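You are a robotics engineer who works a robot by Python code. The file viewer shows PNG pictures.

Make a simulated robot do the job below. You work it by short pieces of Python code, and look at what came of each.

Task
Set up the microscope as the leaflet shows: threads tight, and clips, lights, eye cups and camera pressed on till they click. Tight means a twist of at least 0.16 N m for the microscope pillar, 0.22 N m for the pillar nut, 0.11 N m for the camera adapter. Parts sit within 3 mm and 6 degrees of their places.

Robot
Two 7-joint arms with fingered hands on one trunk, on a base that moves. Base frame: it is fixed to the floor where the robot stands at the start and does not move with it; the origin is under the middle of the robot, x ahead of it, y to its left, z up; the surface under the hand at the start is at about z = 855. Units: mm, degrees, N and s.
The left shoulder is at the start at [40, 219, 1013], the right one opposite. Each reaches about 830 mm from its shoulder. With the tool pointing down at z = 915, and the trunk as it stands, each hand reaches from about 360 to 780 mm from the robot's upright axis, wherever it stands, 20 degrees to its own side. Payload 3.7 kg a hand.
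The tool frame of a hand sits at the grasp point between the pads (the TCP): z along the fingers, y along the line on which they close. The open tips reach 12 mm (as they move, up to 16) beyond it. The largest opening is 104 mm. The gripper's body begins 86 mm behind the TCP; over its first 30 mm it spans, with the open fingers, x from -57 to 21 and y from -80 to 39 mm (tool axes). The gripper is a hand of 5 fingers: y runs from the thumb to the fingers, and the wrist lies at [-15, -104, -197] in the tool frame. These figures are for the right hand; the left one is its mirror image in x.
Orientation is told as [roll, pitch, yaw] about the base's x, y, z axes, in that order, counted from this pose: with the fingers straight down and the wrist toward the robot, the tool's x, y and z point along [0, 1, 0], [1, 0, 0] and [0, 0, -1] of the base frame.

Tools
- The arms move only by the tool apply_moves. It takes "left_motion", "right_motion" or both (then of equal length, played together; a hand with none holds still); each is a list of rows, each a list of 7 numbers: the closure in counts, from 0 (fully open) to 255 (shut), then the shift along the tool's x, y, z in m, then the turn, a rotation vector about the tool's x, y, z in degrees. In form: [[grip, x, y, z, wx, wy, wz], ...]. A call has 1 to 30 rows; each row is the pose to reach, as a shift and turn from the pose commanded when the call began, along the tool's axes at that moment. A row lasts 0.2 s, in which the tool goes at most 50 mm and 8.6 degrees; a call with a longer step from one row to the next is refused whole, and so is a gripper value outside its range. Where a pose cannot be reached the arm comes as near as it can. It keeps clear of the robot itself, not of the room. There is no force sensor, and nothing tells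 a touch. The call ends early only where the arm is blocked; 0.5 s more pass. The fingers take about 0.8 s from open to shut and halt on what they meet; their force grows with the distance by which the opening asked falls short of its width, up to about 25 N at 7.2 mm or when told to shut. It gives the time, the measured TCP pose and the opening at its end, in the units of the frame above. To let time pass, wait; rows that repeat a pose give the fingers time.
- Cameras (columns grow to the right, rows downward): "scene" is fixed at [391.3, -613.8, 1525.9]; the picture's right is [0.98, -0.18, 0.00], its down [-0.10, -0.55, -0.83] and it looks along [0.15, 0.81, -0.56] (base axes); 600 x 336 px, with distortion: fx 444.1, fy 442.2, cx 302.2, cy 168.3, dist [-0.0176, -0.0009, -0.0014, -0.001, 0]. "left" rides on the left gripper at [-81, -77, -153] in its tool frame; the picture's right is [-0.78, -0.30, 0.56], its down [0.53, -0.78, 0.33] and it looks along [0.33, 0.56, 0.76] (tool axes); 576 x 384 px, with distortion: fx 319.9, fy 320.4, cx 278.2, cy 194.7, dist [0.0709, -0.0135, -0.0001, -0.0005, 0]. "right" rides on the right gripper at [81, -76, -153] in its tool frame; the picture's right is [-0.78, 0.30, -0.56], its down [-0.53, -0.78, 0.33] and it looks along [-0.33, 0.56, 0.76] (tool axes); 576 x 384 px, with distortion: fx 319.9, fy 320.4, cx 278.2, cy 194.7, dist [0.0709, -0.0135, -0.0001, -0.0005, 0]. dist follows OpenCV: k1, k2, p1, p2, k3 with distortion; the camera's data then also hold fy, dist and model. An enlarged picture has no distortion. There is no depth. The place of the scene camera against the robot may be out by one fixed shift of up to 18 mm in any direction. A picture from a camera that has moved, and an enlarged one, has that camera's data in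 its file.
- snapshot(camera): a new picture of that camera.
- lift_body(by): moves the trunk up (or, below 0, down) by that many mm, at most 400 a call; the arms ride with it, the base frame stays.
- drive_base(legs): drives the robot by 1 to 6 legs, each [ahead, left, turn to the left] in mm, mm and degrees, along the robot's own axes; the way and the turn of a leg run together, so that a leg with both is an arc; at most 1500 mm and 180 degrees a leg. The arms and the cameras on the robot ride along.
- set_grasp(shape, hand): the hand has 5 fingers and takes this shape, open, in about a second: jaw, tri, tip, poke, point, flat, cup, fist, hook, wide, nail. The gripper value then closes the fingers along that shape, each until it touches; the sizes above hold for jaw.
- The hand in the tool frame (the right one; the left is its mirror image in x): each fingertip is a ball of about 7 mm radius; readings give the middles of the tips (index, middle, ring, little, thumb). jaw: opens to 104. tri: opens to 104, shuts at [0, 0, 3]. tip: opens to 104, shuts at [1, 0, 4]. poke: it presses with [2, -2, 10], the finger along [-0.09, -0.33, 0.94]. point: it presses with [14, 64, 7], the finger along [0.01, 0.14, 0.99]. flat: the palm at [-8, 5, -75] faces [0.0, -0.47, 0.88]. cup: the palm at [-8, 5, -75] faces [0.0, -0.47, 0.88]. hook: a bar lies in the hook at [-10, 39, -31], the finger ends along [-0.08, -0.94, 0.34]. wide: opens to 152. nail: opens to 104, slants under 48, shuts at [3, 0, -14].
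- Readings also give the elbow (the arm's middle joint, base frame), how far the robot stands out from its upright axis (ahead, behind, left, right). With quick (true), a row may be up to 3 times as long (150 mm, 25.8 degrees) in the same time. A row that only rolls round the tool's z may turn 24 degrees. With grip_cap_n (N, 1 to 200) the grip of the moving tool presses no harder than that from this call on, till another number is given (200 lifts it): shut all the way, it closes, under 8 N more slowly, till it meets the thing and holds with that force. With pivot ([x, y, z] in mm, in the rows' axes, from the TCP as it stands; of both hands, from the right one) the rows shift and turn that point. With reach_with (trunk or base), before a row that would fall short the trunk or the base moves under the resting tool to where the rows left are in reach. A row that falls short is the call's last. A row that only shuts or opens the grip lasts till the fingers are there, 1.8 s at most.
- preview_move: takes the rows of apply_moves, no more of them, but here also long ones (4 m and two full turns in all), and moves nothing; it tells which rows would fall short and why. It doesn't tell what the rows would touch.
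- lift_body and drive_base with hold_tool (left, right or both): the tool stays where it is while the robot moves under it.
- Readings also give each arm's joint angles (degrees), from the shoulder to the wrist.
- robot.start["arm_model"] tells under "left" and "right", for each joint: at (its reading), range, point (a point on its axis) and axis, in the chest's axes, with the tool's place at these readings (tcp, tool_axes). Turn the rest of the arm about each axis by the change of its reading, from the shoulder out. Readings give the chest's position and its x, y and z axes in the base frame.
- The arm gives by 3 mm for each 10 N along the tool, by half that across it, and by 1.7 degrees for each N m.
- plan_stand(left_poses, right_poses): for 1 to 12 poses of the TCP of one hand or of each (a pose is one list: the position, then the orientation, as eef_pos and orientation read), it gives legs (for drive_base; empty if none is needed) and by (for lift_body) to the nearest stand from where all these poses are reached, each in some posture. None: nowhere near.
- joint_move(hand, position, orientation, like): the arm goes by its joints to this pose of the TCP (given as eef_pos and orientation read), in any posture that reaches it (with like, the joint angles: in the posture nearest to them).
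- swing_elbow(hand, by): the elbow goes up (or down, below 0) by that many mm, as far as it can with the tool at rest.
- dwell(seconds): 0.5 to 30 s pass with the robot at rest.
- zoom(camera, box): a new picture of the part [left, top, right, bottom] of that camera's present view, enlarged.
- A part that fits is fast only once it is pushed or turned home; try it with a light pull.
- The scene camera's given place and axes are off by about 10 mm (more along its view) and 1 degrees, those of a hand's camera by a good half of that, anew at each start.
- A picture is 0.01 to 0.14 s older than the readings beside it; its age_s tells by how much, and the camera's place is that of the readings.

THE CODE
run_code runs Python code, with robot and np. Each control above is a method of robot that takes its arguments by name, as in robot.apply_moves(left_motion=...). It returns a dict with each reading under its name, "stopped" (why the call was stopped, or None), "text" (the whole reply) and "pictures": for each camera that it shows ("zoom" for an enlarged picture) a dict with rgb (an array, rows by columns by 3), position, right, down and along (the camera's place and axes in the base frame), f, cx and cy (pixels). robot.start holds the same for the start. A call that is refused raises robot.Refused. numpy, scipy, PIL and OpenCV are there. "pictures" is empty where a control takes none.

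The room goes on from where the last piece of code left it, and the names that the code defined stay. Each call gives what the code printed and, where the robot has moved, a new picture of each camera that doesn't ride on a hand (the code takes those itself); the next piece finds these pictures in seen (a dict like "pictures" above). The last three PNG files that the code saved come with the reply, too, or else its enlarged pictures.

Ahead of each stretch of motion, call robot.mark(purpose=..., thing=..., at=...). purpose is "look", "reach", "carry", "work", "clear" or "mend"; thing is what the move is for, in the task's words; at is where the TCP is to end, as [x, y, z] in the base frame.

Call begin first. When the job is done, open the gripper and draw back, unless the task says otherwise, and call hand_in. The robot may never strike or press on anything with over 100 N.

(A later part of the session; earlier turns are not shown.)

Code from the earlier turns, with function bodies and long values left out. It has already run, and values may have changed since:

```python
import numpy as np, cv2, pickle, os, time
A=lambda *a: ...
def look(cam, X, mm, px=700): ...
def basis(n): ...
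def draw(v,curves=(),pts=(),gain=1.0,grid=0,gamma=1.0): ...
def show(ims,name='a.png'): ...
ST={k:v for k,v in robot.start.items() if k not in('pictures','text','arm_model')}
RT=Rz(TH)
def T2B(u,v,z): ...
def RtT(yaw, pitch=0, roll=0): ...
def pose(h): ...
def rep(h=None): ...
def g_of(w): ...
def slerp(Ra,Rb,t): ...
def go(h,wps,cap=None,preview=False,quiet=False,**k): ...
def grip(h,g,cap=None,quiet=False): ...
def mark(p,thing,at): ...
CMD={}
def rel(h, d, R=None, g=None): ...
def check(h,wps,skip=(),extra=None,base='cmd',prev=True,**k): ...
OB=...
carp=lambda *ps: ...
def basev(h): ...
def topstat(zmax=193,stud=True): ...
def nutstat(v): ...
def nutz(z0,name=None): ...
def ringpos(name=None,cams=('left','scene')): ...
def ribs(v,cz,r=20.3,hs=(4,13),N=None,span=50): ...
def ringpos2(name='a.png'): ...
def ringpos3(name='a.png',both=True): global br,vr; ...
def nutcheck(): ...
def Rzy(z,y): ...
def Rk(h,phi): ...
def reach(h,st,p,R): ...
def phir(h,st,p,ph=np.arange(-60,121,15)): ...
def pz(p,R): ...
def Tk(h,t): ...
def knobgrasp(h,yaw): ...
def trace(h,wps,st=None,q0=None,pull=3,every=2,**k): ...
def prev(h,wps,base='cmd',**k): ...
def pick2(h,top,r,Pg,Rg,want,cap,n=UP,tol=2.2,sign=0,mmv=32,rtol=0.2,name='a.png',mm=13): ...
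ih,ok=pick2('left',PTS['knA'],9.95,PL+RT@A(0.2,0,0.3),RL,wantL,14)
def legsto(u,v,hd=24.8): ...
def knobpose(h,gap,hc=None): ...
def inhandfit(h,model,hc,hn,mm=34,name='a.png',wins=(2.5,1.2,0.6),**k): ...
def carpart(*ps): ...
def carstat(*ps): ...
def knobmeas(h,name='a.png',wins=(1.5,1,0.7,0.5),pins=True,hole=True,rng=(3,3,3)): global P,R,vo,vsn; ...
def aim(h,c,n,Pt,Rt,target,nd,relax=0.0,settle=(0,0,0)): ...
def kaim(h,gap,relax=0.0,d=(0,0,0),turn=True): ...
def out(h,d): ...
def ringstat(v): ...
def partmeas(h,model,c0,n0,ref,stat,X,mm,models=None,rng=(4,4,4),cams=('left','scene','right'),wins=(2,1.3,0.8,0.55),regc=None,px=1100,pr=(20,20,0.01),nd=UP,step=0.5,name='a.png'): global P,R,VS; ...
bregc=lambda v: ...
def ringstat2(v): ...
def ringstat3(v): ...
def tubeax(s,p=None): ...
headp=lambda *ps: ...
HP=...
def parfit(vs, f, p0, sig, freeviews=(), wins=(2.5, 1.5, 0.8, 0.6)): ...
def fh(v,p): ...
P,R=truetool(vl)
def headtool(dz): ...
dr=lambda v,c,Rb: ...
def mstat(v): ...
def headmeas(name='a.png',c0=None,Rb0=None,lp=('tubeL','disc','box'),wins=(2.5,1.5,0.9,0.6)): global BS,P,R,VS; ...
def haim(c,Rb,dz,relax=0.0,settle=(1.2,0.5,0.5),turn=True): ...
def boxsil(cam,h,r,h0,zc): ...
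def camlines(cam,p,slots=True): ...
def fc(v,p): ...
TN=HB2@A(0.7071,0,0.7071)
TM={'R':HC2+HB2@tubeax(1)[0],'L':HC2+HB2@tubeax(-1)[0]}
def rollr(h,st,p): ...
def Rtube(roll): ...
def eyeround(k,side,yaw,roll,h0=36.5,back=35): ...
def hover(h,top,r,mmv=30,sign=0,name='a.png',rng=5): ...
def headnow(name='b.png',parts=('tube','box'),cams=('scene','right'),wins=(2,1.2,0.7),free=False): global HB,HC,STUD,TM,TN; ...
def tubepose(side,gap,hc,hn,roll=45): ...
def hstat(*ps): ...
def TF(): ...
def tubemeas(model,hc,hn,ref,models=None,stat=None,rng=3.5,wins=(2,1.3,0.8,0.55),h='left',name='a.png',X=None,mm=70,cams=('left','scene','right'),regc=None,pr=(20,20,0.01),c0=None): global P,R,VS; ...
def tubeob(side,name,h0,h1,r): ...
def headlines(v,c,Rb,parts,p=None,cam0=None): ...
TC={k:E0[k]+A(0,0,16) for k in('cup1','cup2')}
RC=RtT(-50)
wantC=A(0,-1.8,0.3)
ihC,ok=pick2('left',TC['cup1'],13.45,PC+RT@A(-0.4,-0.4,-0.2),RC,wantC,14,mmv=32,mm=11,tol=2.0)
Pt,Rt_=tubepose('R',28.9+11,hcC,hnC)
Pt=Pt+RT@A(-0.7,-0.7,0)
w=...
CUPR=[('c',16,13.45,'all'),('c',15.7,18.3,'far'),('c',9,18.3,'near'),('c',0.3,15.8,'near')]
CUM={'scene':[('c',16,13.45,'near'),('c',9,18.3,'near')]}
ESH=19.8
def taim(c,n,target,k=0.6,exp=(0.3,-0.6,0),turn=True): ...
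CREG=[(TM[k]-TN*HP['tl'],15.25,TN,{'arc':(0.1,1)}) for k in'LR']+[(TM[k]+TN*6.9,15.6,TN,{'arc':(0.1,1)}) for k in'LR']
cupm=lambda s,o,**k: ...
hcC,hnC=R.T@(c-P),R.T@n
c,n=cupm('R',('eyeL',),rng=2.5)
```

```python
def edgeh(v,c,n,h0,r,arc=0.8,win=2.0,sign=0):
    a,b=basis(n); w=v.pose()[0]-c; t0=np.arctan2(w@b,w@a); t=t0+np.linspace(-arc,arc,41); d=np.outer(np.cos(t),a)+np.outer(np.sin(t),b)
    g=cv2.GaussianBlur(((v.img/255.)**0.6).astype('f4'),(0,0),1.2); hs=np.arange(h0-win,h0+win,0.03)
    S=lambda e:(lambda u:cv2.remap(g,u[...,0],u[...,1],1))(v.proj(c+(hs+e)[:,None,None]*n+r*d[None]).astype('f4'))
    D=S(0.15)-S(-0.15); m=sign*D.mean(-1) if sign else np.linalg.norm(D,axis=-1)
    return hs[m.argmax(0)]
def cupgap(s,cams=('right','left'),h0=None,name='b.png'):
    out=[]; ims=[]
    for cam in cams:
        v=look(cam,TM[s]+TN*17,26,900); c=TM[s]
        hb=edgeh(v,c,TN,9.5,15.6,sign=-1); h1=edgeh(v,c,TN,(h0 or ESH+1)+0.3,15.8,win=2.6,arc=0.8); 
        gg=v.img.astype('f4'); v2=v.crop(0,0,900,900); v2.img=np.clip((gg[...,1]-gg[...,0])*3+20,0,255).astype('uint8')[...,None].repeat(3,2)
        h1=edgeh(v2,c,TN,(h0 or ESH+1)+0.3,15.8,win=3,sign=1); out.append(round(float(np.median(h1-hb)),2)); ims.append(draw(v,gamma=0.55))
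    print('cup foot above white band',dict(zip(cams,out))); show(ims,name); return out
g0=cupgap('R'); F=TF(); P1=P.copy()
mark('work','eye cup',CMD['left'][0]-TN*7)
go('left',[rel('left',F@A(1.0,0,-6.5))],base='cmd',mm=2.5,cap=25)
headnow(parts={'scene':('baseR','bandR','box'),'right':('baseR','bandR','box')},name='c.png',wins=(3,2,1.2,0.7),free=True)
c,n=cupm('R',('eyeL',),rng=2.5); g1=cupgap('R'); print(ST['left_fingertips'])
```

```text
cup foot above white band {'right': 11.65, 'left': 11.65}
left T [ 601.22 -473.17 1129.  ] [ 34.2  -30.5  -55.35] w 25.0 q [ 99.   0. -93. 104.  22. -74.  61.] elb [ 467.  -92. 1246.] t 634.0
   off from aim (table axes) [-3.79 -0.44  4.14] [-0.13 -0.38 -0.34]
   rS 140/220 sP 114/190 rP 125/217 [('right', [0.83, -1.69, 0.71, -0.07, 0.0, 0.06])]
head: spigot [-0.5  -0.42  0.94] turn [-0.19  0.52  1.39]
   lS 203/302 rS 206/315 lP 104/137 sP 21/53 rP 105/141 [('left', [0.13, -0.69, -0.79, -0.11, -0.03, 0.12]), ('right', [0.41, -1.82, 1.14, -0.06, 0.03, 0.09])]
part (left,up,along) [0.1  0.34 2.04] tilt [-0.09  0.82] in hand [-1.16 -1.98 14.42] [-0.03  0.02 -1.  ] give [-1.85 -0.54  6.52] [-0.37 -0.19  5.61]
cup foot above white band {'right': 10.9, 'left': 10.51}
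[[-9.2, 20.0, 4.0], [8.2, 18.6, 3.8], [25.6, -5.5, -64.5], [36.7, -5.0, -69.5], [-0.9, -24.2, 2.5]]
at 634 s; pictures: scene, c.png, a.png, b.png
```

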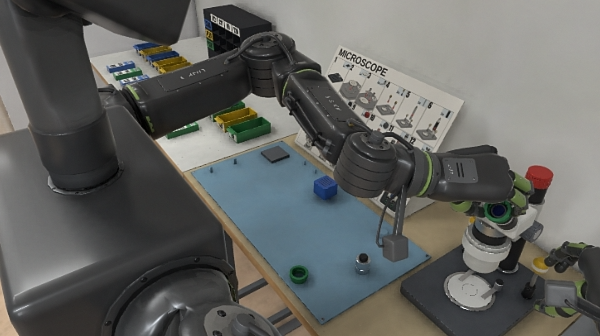

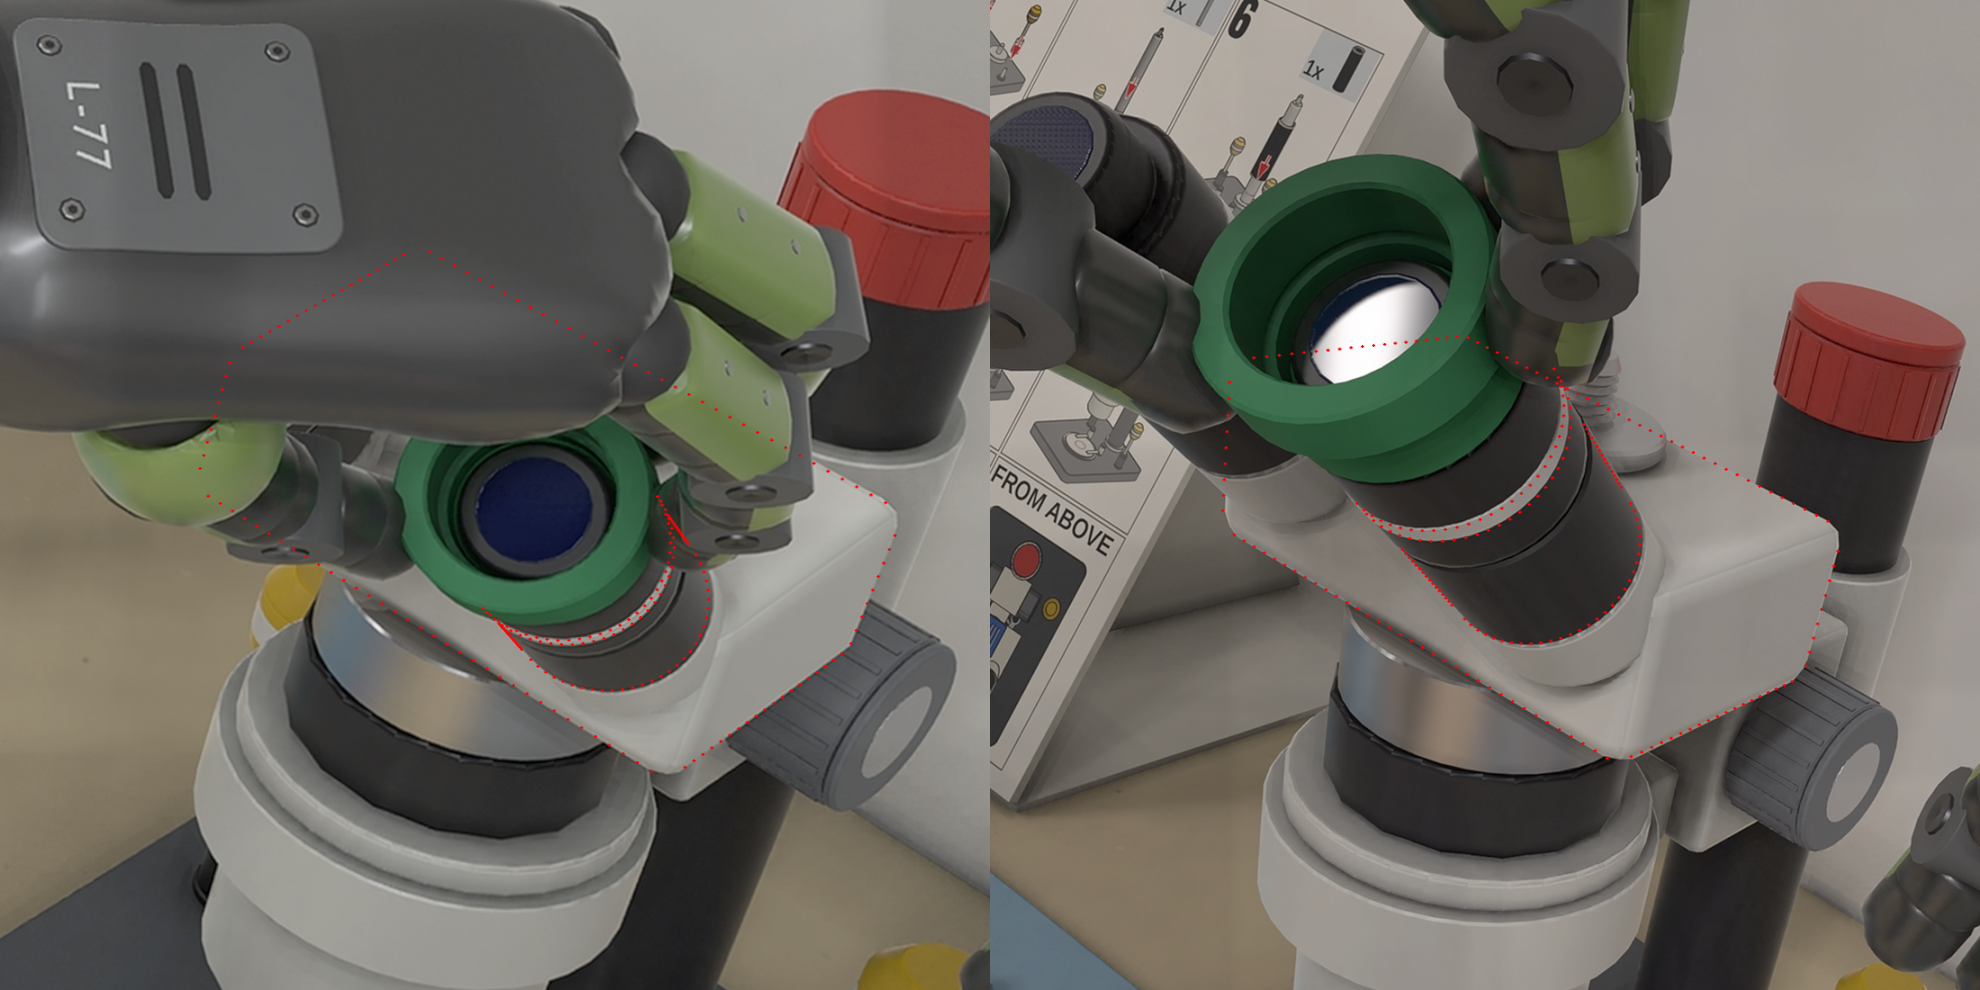

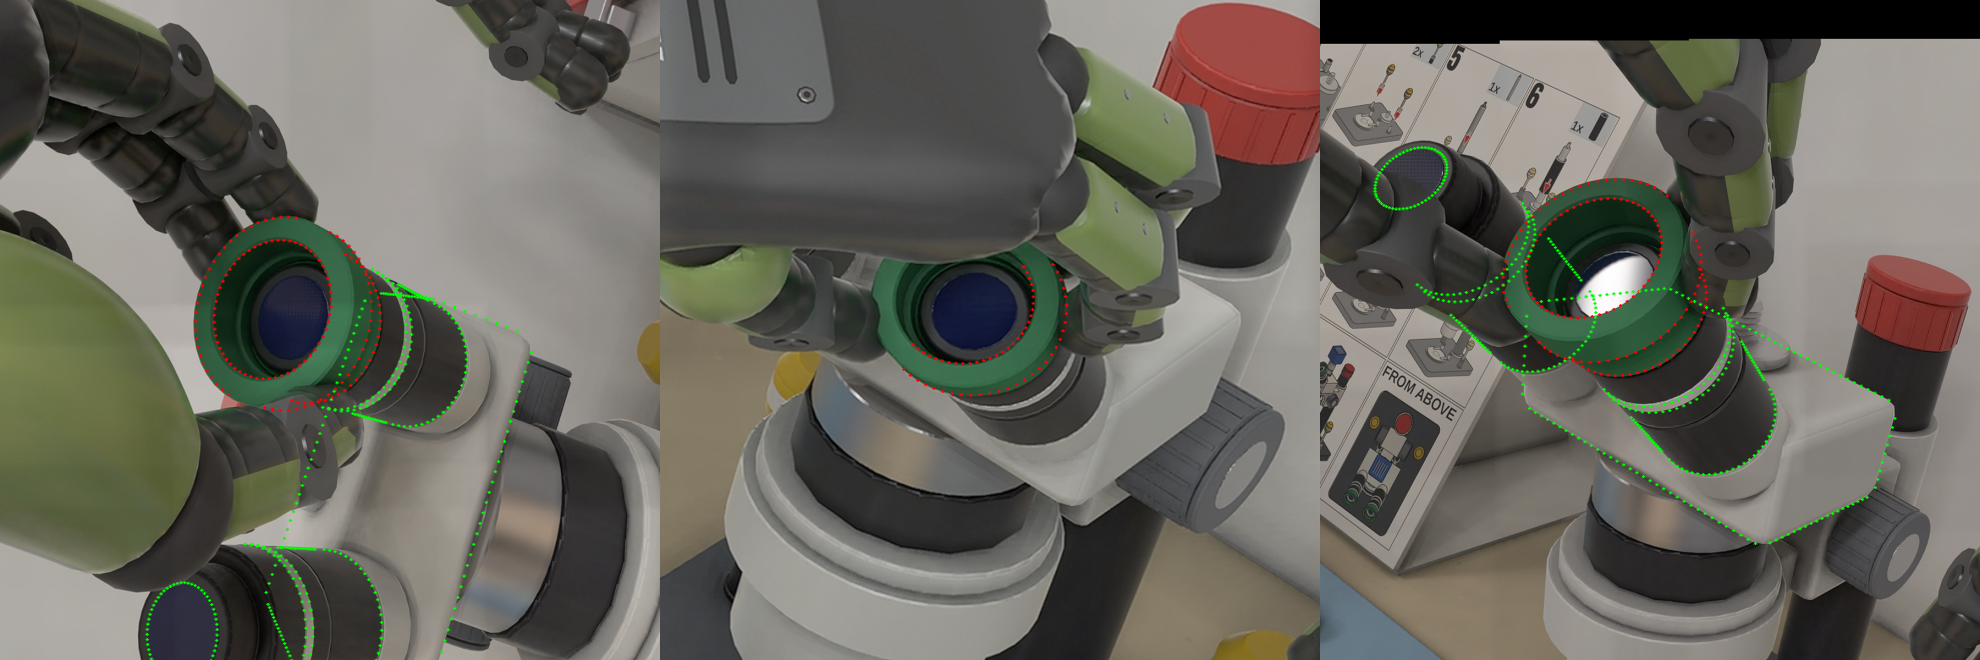

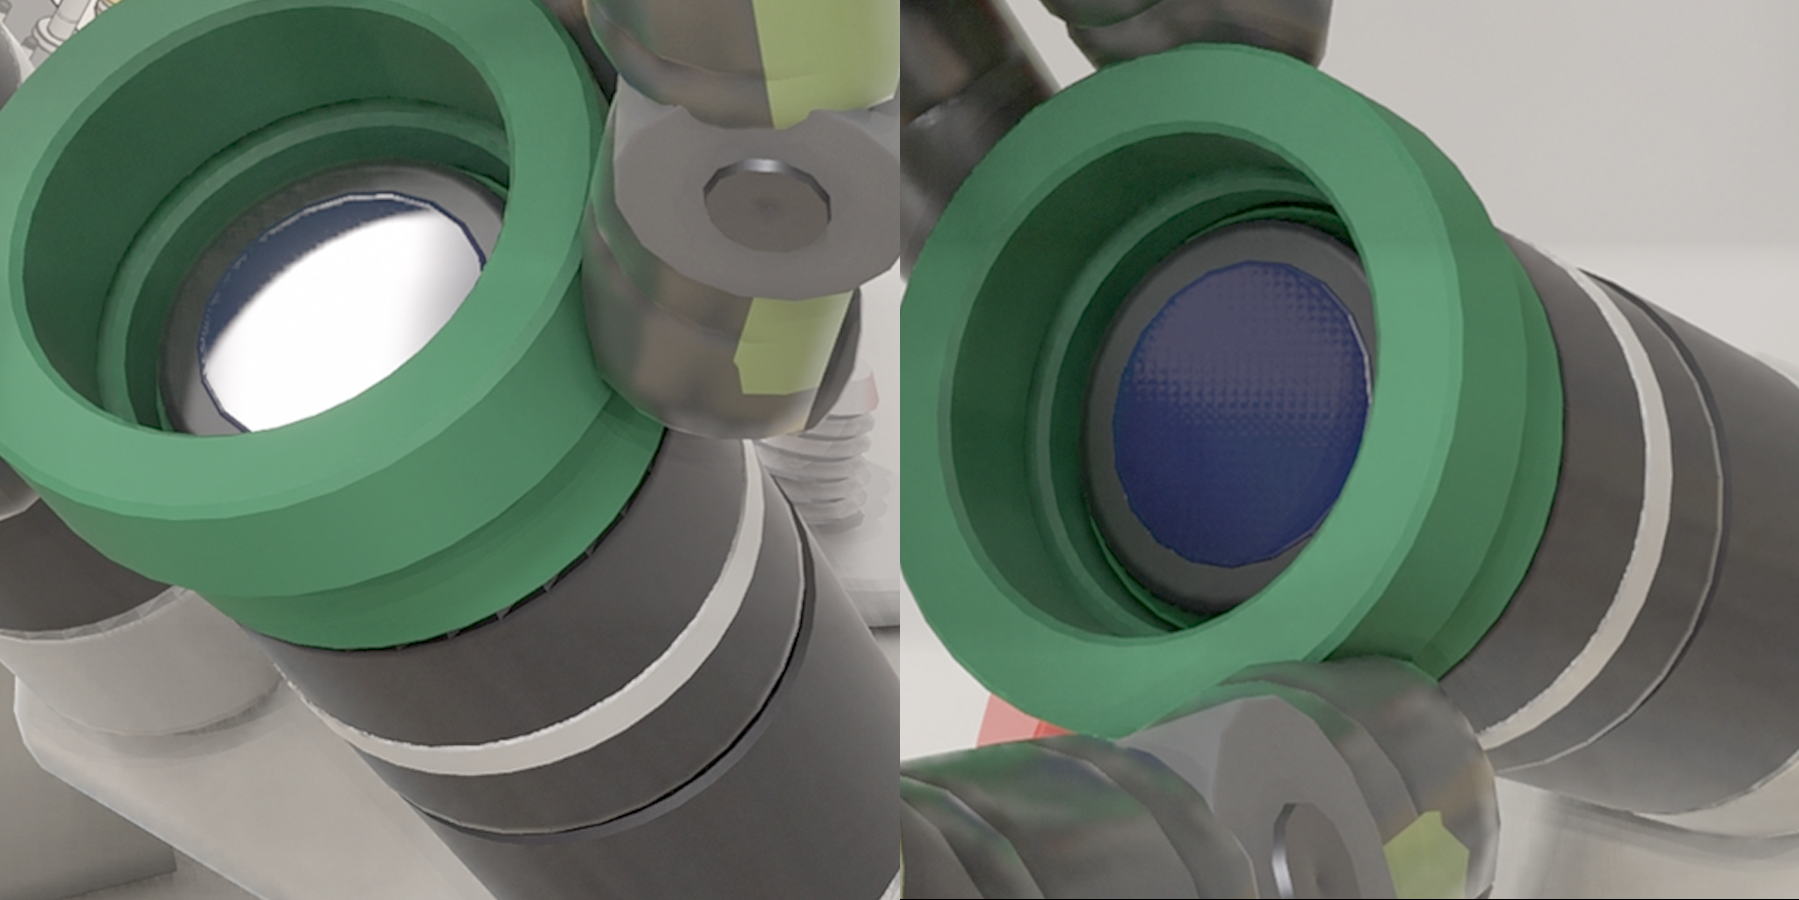

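```python
go('left',[rel('left',F@A(-0.7,0,8.6))],base='cmd',mm=3.5)
g2=cupgap('R',h0=ESH+2.3)
headnow(parts={'scene':('baseR','box'),'right':('baseR','box')},name=None,wins=(3,2,1.2,0.7))
v=look('right',TM['R']+TN*12,26,900); print('band above tube mouth (9.5 seated)',np.median(edgeh(v,TM['R'],TN,11,15.6,sign=-1,win=3))-np.median(edgeh(v,TM['R'],TN,-23.1,15.25,sign=-1,win=2))-23.1)
```

```text
left T [ 600.01 -471.73 1129.8 ] [ 34.1  -30.3  -55.05] w 24.8 q [ 99.   0. -93. 104.  23. -75.  61.] elb [ 465.  -91. 1246.] t 635.0
   off from aim (table axes) [ 1.03  1.7  -1.19] [-0.01 -0.19 -0.09]
cup foot above white band {'right': 11.27, 'left': 13.46}
   rS 139/225 sP 95/137 rP 127/159 [('right', [-0.07, -0.4, 0.36, -0.08, -0.1, 0.07])]
head: spigot [-0.52 -0.39  0.92] turn [-0.15  0.5   1.37]
band above tube mouth (9.5 seated) 12.039999999999843
at 635 s; pictures: scene, b.png
```

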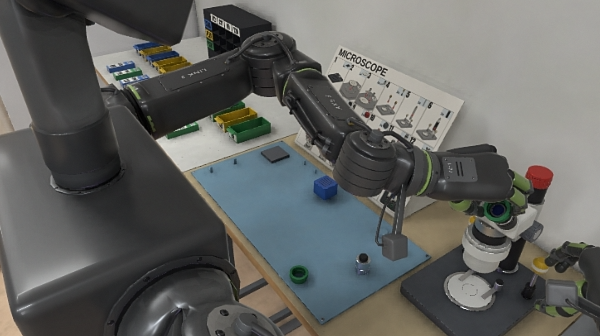

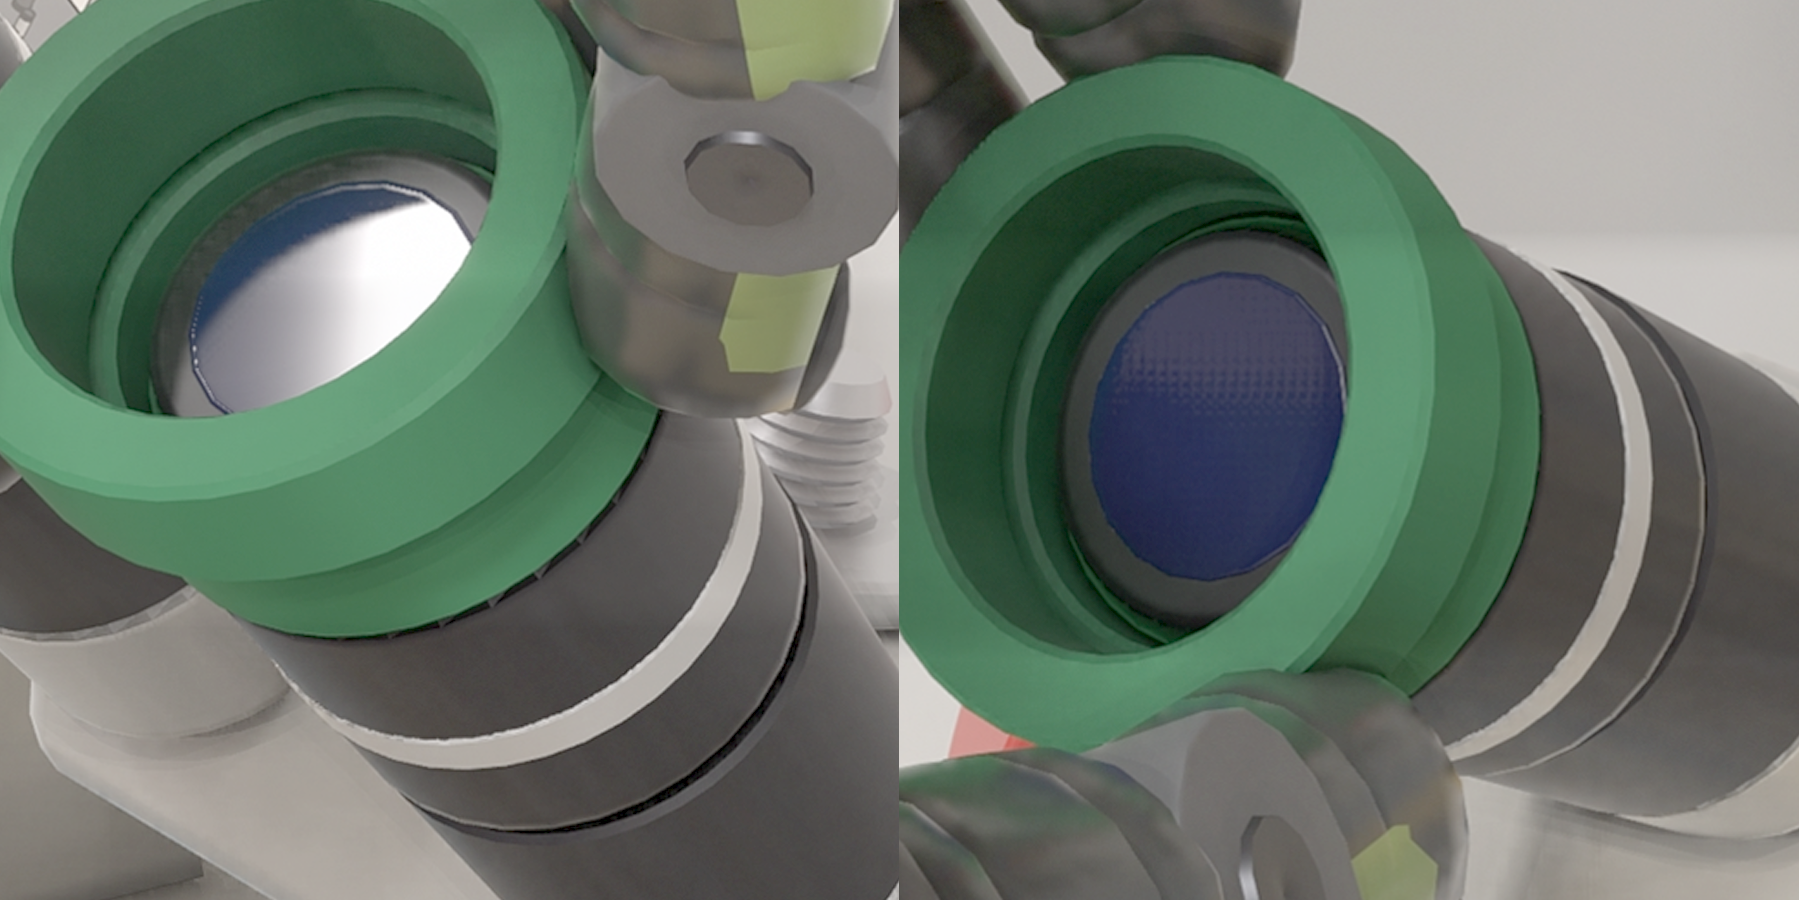

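```python
def cupgap(s,cams=('right','left'),name='b.png',dh=0):
    ims=[]
    for cam in cams:
        v=look(cam,TM[s]+TN*15,26,1000); c=TM[s]
        gg=v.img.astype('f4'); v2=v.crop(0,0,1000,1000); v2.img=np.clip((gg[...,1]-gg[...,0])*3+20,0,255).astype('uint8')[...,None].repeat(3,2)
        hb=edgeh(v,c,TN,11+dh,15.6,sign=-1,win=4.5,arc=1.0); h1=edgeh(v2,c,TN,22.5+dh,15.8,win=4.5,sign=1,arc=1.0); ht=edgeh(v,c,TN,-23.1,15.25,sign=-1,win=3,arc=1.0)
        f=lambda x:[round(float(np.median(x[i:i+9])),2) for i in(0,8,16,24,32)]
        print(cam,'cup-band',f(h1-hb),'band-mouth',f(hb-ht-23.1)); ims.append(draw(v,gamma=0.55))
    show(ims,name)
cupgap('R')
c,n=cupm('R',('eyeL',),rng=2.5)
```

```text
right cup-band [10.93, 11.14, 11.2, 11.17, 11.11] band-mouth [14.57, 14.72, 14.87, 12.05, 12.2]
left cup-band [10.66, 10.63, 10.78, 10.78, 10.75] band-mouth [10.31, 10.16, 15.14, 16.22, 17.42]
   lS 177/285 rS 214/303 lP 117/141 sP 32/53 rP 110/141 [('left', [0.72, -0.48, 0.92, -0.13, 0.05, 0.1]), ('right', [-0.38, -0.54, 0.33, -0.09, -0.02, 0.01])]
part (left,up,along) [0.66 0.18 2.55] tilt [1.12 0.03] in hand [-1.63 -1.99 14.72] [-0.01  0.01 -1.  ] give [-0.38 -1.03 -1.3 ] [ 1.68  0.07 -1.6 ]
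at 635 s; pictures: b.png, a.png
```

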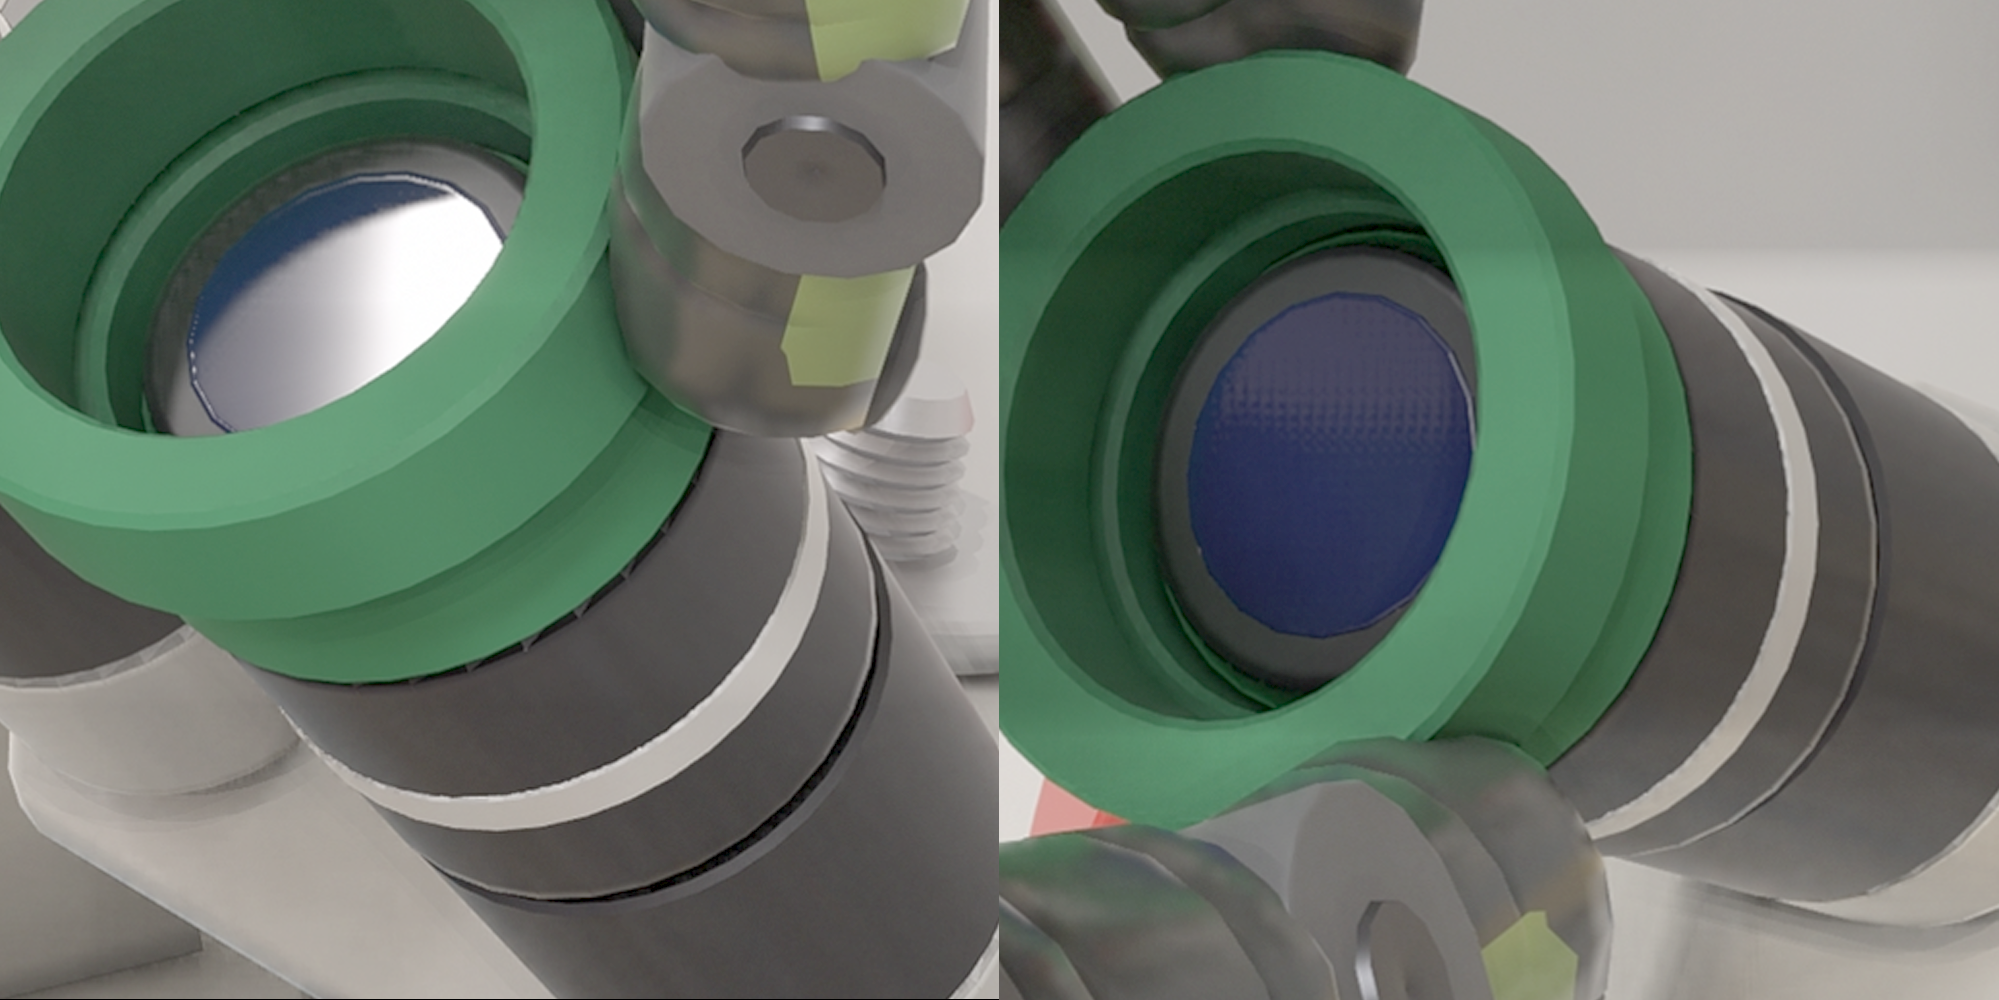

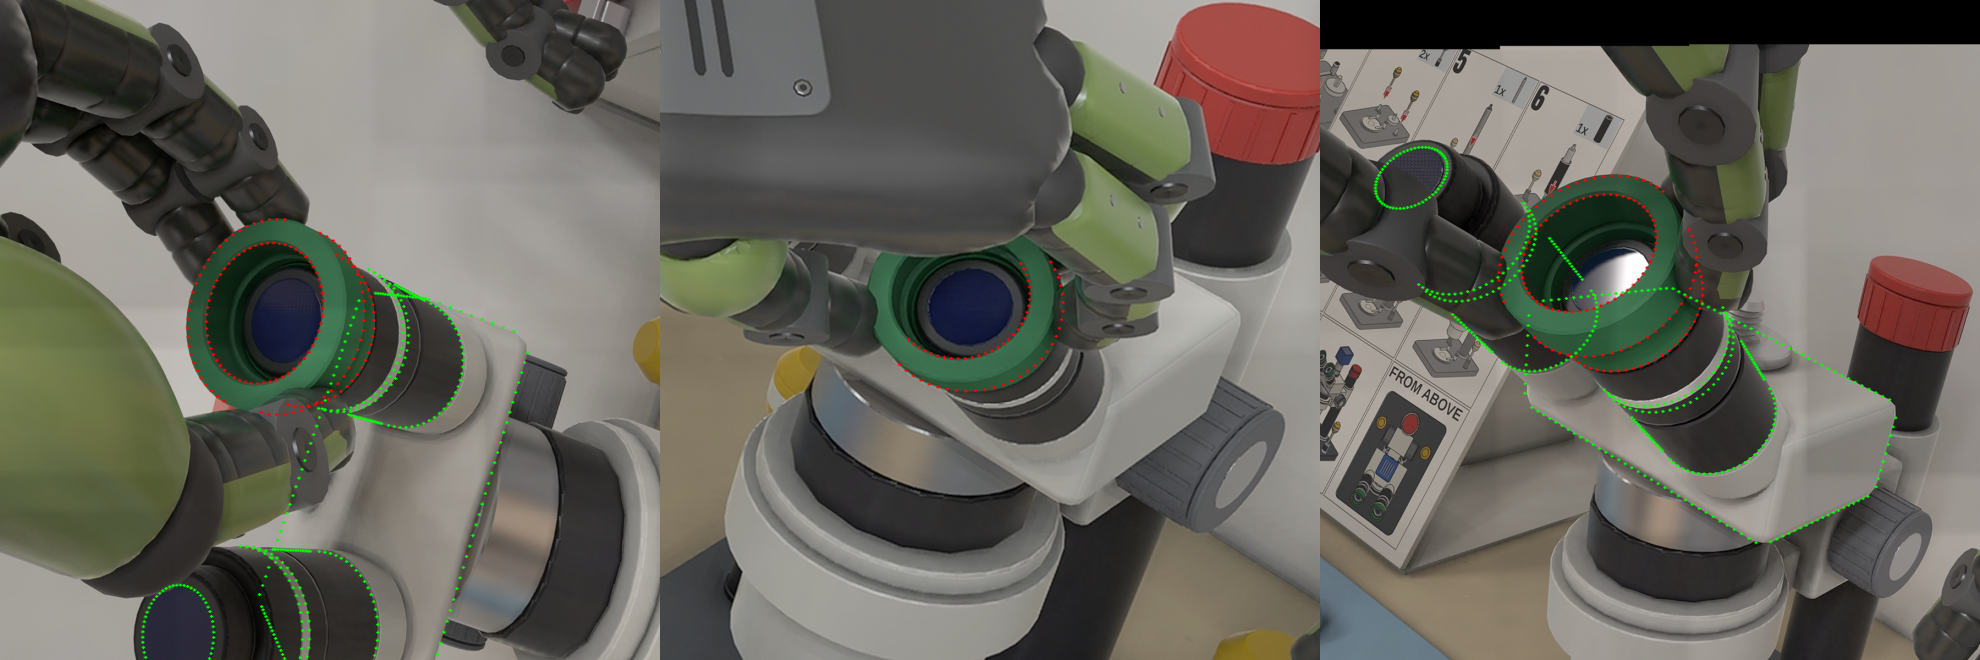

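```python
F=TF(); go('left',[rel('left',F@A(0,0.3,-3.0))],base='cmd',mm=3.5)
tubeob('R','eyR',8,28,17)
PC=TC['cup2']-RC@wantC; Pc,Rc=CMD['left']
w=[(Pc+TN*42-Rc[:,1]*1.0,None,g_of(52)),(T2B(535,-385,1130),slerp(Rc,RC,0.25),g_of(52)),(T2B(470,-240,1000),RC,g_of(52)),(PC+A(0,0,65),RC,g_of(52)),(PC+A(0,0,28),RC,g_of(52))]
check('left',w,blend=25)
Pt,Rt_=tubepose('L',28.9+11,A(-1,-2,15.7),A(0,0,-1.))
nx=[(PC,RC),(PC+A(0,0,60),None),(T2B(490,-240,1020),RtT(-55,5)),(Pt+TN*30+RT@A(-5,60,-8),slerp(RC,Rt_,0.85)),(Pt+TN*14,Rt_),(Pt-TN*26,Rt_)]
t=prev('left',w+nx,blend=25); print(t)
if 'every' in t:
    mark('clear','eye cup',w[0][0]); grip('left',g_of(50),cap=14,quiet=True)
    mark('reach','eye cup',PC); go('left',w,base='cmd',blend=25,mm=38)
    X=hover('left',TC['cup2'],13.45); headnow(parts={'scene':('eyeL','eyeR','box','disc'),'right':('eyeL','baseR','bandR','box')},wins=(2.5,1.5,0.7),free=True); cupgap('R',cams=('right',),name='c.png')
```

```text
left T [ 600.24 -473.38 1129.1 ] [ 34.3  -30.3  -55.25] w 24.2 q [ 99.   0. -93. 104.  23. -75.  61.] elb [ 466.  -94. 1248.] t 635.4
   off from aim (table axes) [-0.63  0.02  0.46] [ 0.09 -0.34 -0.19]
 clearance left 32 rows: [('eyR1', (-10.0, 0, 4)), ('eyR0', (4.1, 0, 0)), ('tbR', (16.7, 0, 0)), ('cup2', (19.4, 31, 0))]
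  13 every row is in reach
24 every row is in reach
left T [ 441.75 -217.37  899.1 ] [  0.2   -0.1  -49.85] w 52.3 q [ 73.  51. -97. 138.  41. -57.  48.] elb [ 357.  161. 1133.] t 640.1
   off from aim (table axes) [1.48 4.29 0.5 ] [ 0.05 -0.22  0.15]
seen [-0.37  2.48  0.61] (np.float64(13.40653639296419), 0.9) [27.58 28.79]
   rS 131/220 sP 264/526 rP 210/350 [('right', [-0.27, -0.45, 0.39, -0.07, -0.1, 0.09])]
head: spigot [-0.48 -0.27  0.97] turn [-0.21  0.38  1.15]
right cup-band [10.72, 10.9, 10.99, 10.99, 10.84] band-mouth [13.07, 13.19, 13.34, 11.09, 13.88]
at 640 s; pictures: scene, a.png, b.png, c.png
```

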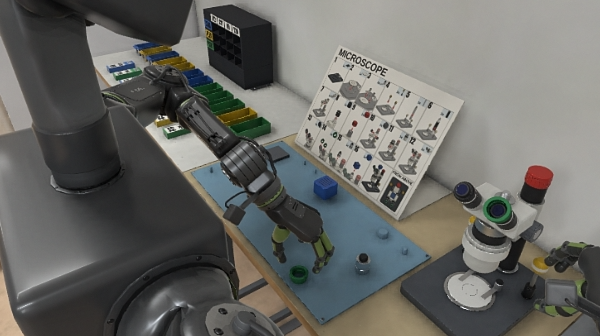

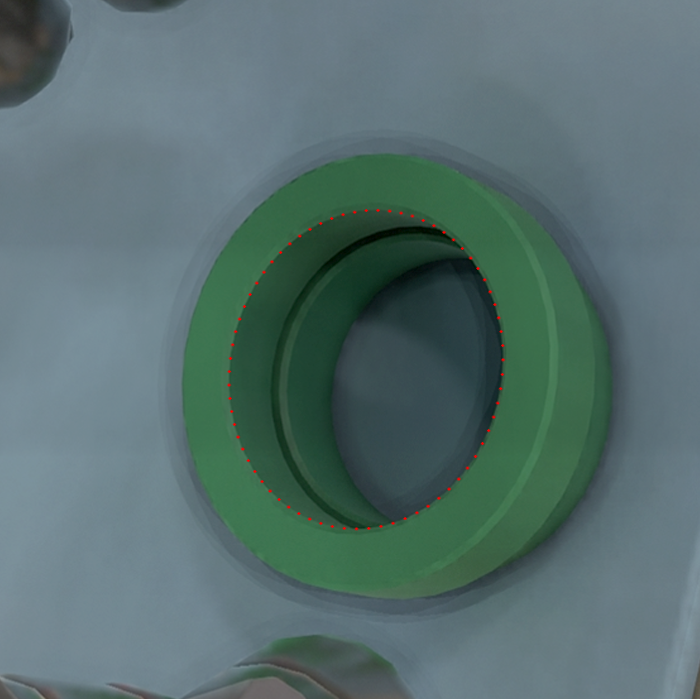

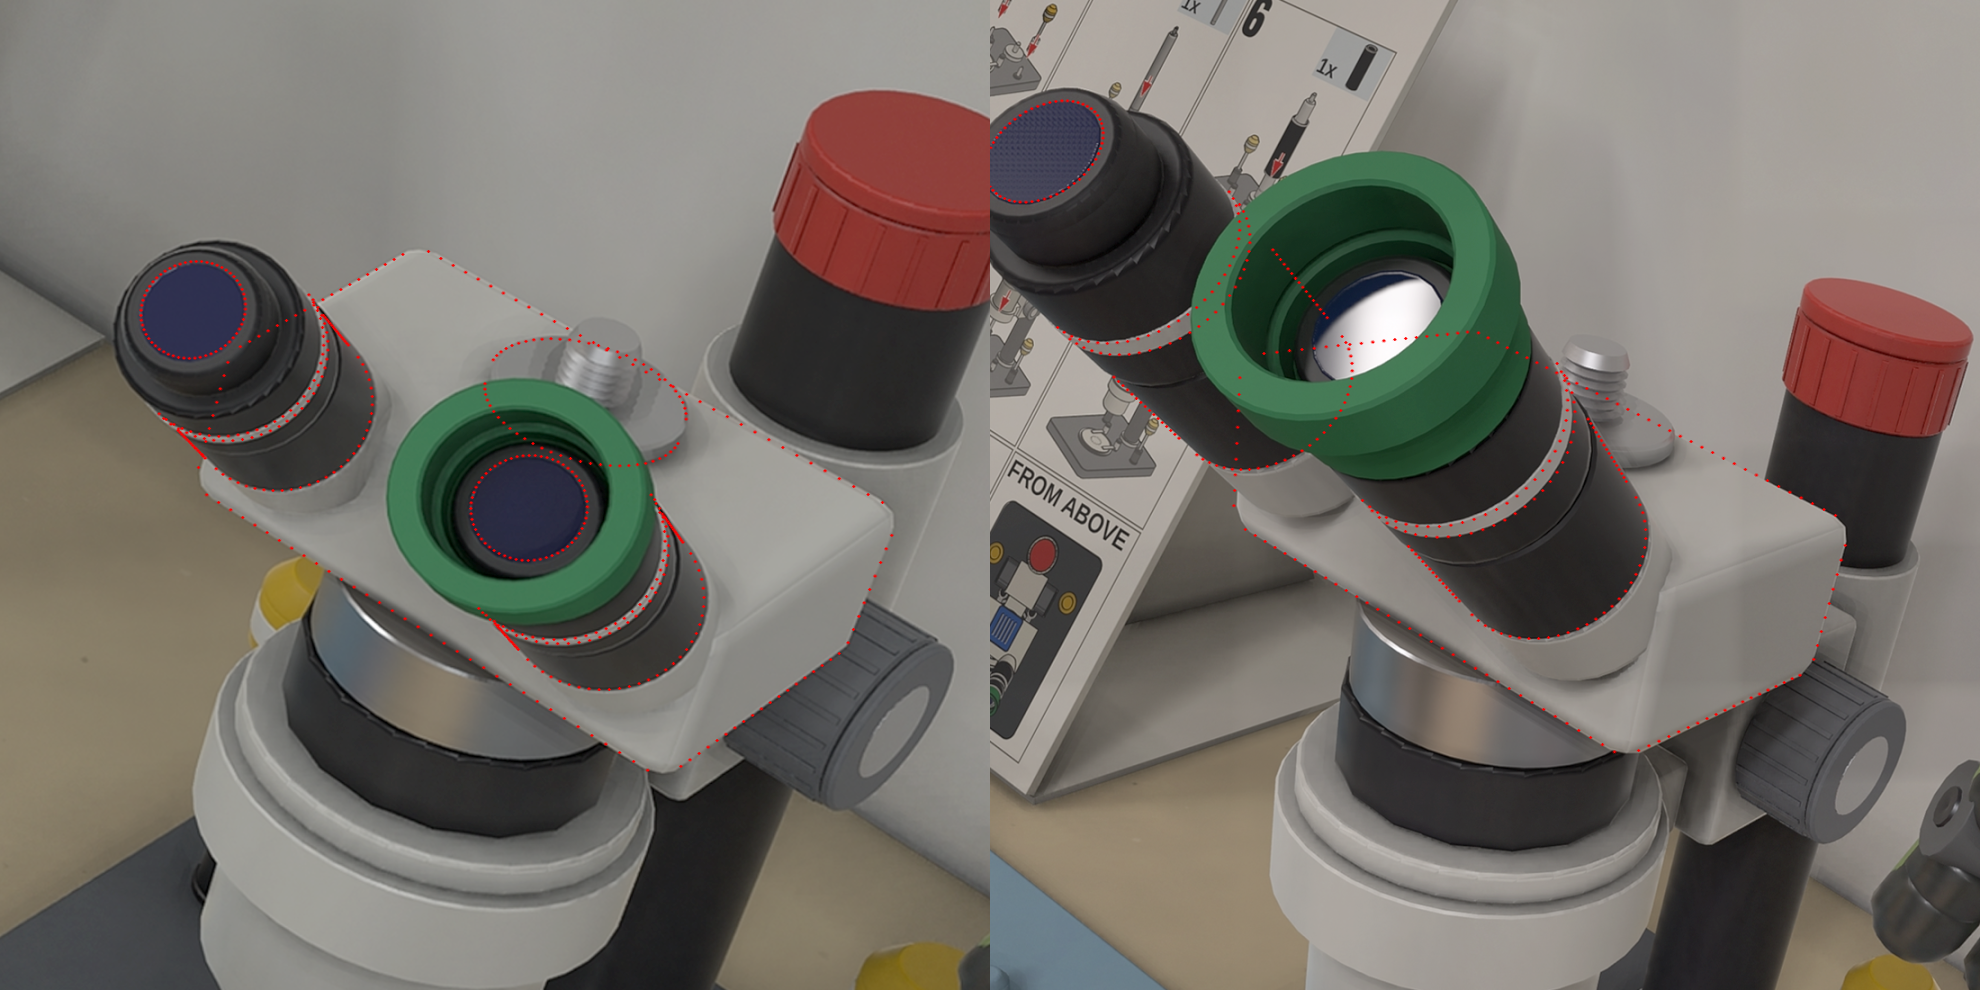

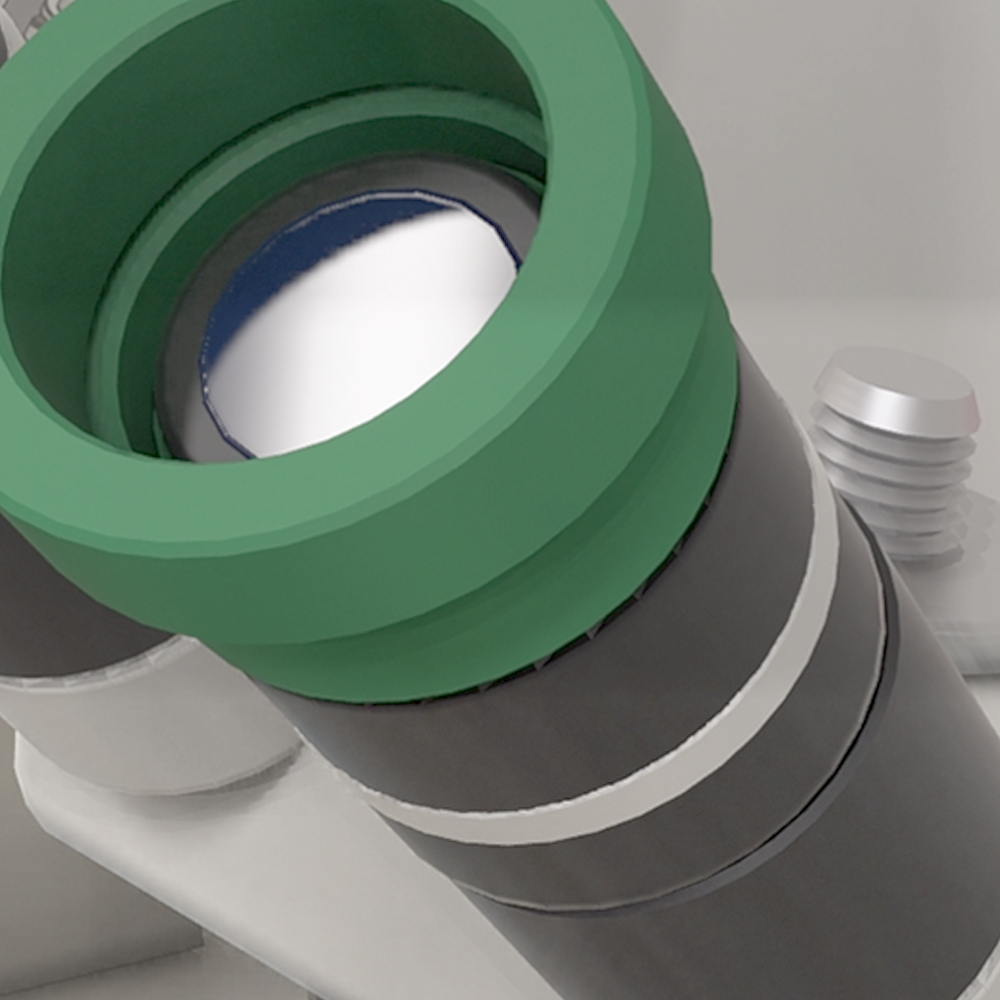

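```python
import inspect
print(pose('left'),pose('right'))
print(PC,RC,wantC,TC)
```

```text
(array([492.2, -11.6, 899.1]), array([[ 0.42,  0.91,  0.  ],
       [ 0.91, -0.42,  0.  ],
       [ 0.  ,  0.  , -1.  ]])) (array([ 794. , -260.5, 1056.2]), array([[-0.77,  0.64, -0.02],
       [ 0.52,  0.64,  0.57],
       [ 0.38,  0.43, -0.82]]))
[492.66 -16.11 870.6 ] [[ 0.42  0.91  0.  ]
 [ 0.91 -0.42  0.  ]
 [ 0.    0.   -1.  ]] [ 0.  -1.8  0.3] {'cup1': array([463.87,  50.21, 870.3 ]), 'cup2': array([491.03, -15.35, 870.3 ])}
at 640 s; pictures: none, as the robot has not moved
```

```python
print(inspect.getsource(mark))
mark('reach','eye cup',PC)
ih,ok=pick2('left',TC['cup2'],13.45,PC+RT@A(-0.6,-0.4,-0.2),RC,wantC,14,mmv=32,mm=11)
print(ih,ok); rep()
```

```text
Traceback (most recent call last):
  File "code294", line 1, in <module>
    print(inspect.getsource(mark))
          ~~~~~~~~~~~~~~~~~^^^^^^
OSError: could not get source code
at 640 s; pictures: none, as the robot has not moved
```

```python
import subprocess
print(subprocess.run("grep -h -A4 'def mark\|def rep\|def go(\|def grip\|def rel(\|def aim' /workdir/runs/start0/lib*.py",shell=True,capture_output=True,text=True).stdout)
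```

```text
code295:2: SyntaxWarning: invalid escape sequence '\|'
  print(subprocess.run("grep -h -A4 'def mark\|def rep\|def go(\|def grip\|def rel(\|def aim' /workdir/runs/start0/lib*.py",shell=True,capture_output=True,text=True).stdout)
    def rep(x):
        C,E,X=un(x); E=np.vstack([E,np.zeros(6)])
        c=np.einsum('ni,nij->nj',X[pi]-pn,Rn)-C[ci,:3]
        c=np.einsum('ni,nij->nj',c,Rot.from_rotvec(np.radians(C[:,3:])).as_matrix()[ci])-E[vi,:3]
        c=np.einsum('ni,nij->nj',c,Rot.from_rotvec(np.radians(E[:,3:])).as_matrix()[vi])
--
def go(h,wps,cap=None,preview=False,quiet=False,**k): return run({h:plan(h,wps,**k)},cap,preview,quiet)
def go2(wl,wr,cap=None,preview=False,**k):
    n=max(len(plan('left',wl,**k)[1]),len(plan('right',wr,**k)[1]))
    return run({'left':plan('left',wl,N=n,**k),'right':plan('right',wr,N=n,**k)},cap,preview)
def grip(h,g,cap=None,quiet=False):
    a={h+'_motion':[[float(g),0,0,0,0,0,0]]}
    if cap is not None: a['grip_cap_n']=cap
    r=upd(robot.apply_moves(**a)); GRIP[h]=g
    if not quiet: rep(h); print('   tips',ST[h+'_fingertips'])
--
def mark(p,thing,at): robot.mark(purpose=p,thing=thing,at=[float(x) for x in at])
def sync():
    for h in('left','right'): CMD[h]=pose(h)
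at 640 s; pictures: none, as the robot has not moved
```

```python
mark('reach','eye cup',PC)
ih,ok=pick2('left',TC['cup2'],13.45,PC+RT@A(-0.6,-0.4,-0.2),RC,wantC,14,mmv=32,mm=11)
print(ih,ok)
```

```text
at [-1.32 -0.78  0.41] want [ 0.  -1.8  0.3] [ 0.82 -0.01] (np.float64(13.55248084562425), 0.8777777777777778) give [ 1.36  3.37 -0.1 ]
left T [ 441.18 -219.09  870.6 ] [  0.3   -0.1  -49.85] w 31.0 q [ 68.  51. -98. 135.  35. -55.  48.] elb [ 350.  160. 1118.] t 642.6
   tips [[-8.9, 20.0, 4.0], [9.8, 19.3, 4.5], [24.6, -7.2, -56.5], [36.6, -8.8, -61.8], [-0.4, -27.3, 2.4]]
[-1.32 -0.78  0.41] True
at 643 s; pictures: scene, a.png
```

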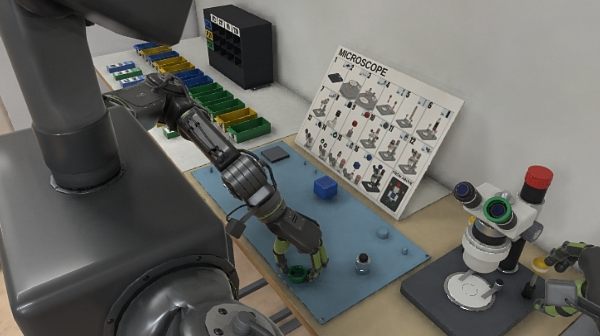

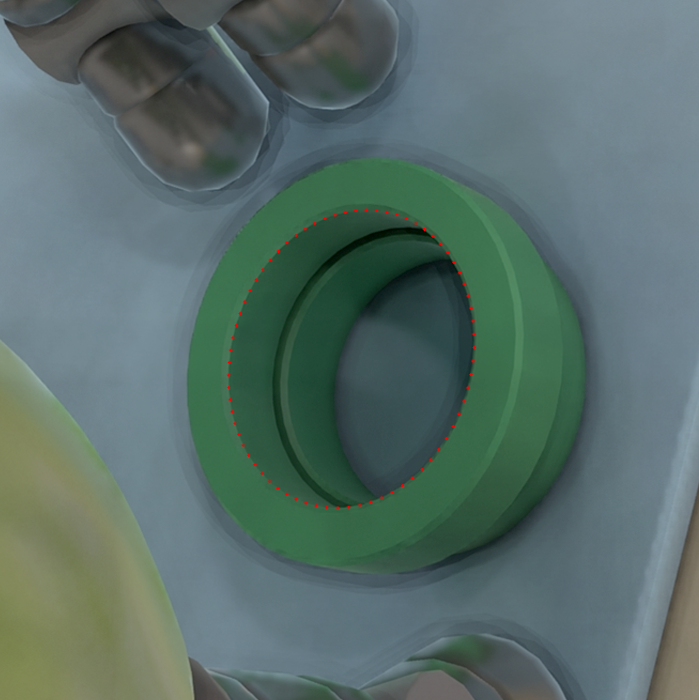

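```python
OB.pop('cup2',None)
print(hcC,hnC)
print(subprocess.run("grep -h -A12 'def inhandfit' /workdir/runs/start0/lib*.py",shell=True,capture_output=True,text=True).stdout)
print(CUPR,CUM.keys())
```

```text
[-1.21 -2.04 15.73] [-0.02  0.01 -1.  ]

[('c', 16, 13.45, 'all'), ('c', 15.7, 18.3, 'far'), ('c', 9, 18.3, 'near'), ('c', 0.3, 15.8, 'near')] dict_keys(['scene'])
at 643 s; pictures: none, as the robot has not moved
```

```python
hc2,hn2=inhandfit('left',CUPR,A(-1,-2,15.7),A(0,0,-1.))
hcC=A(hc2); hnC=A(0,0,-1.)
Pt,Rt_=tubepose('L',39.9,hcC,hnC)
P0,R0=CMD['left']
wps=[(P0+A(0,0,60),R0),(T2B(490,-240,1020),RtT(-55,5)),(Pt+TN*30+RT@A(-5,60,-8),slerp(RtT(-55,5),Rt_,0.85)),(Pt+TN*14,Rt_),(Pt,Rt_)]
prev('left',wps)
```

```text
left [-2.34 -4.39 14.66] [ 0.01  0.01 -1.  ] [[126, 141]]
at 643 s; pictures: scene, a.png
```

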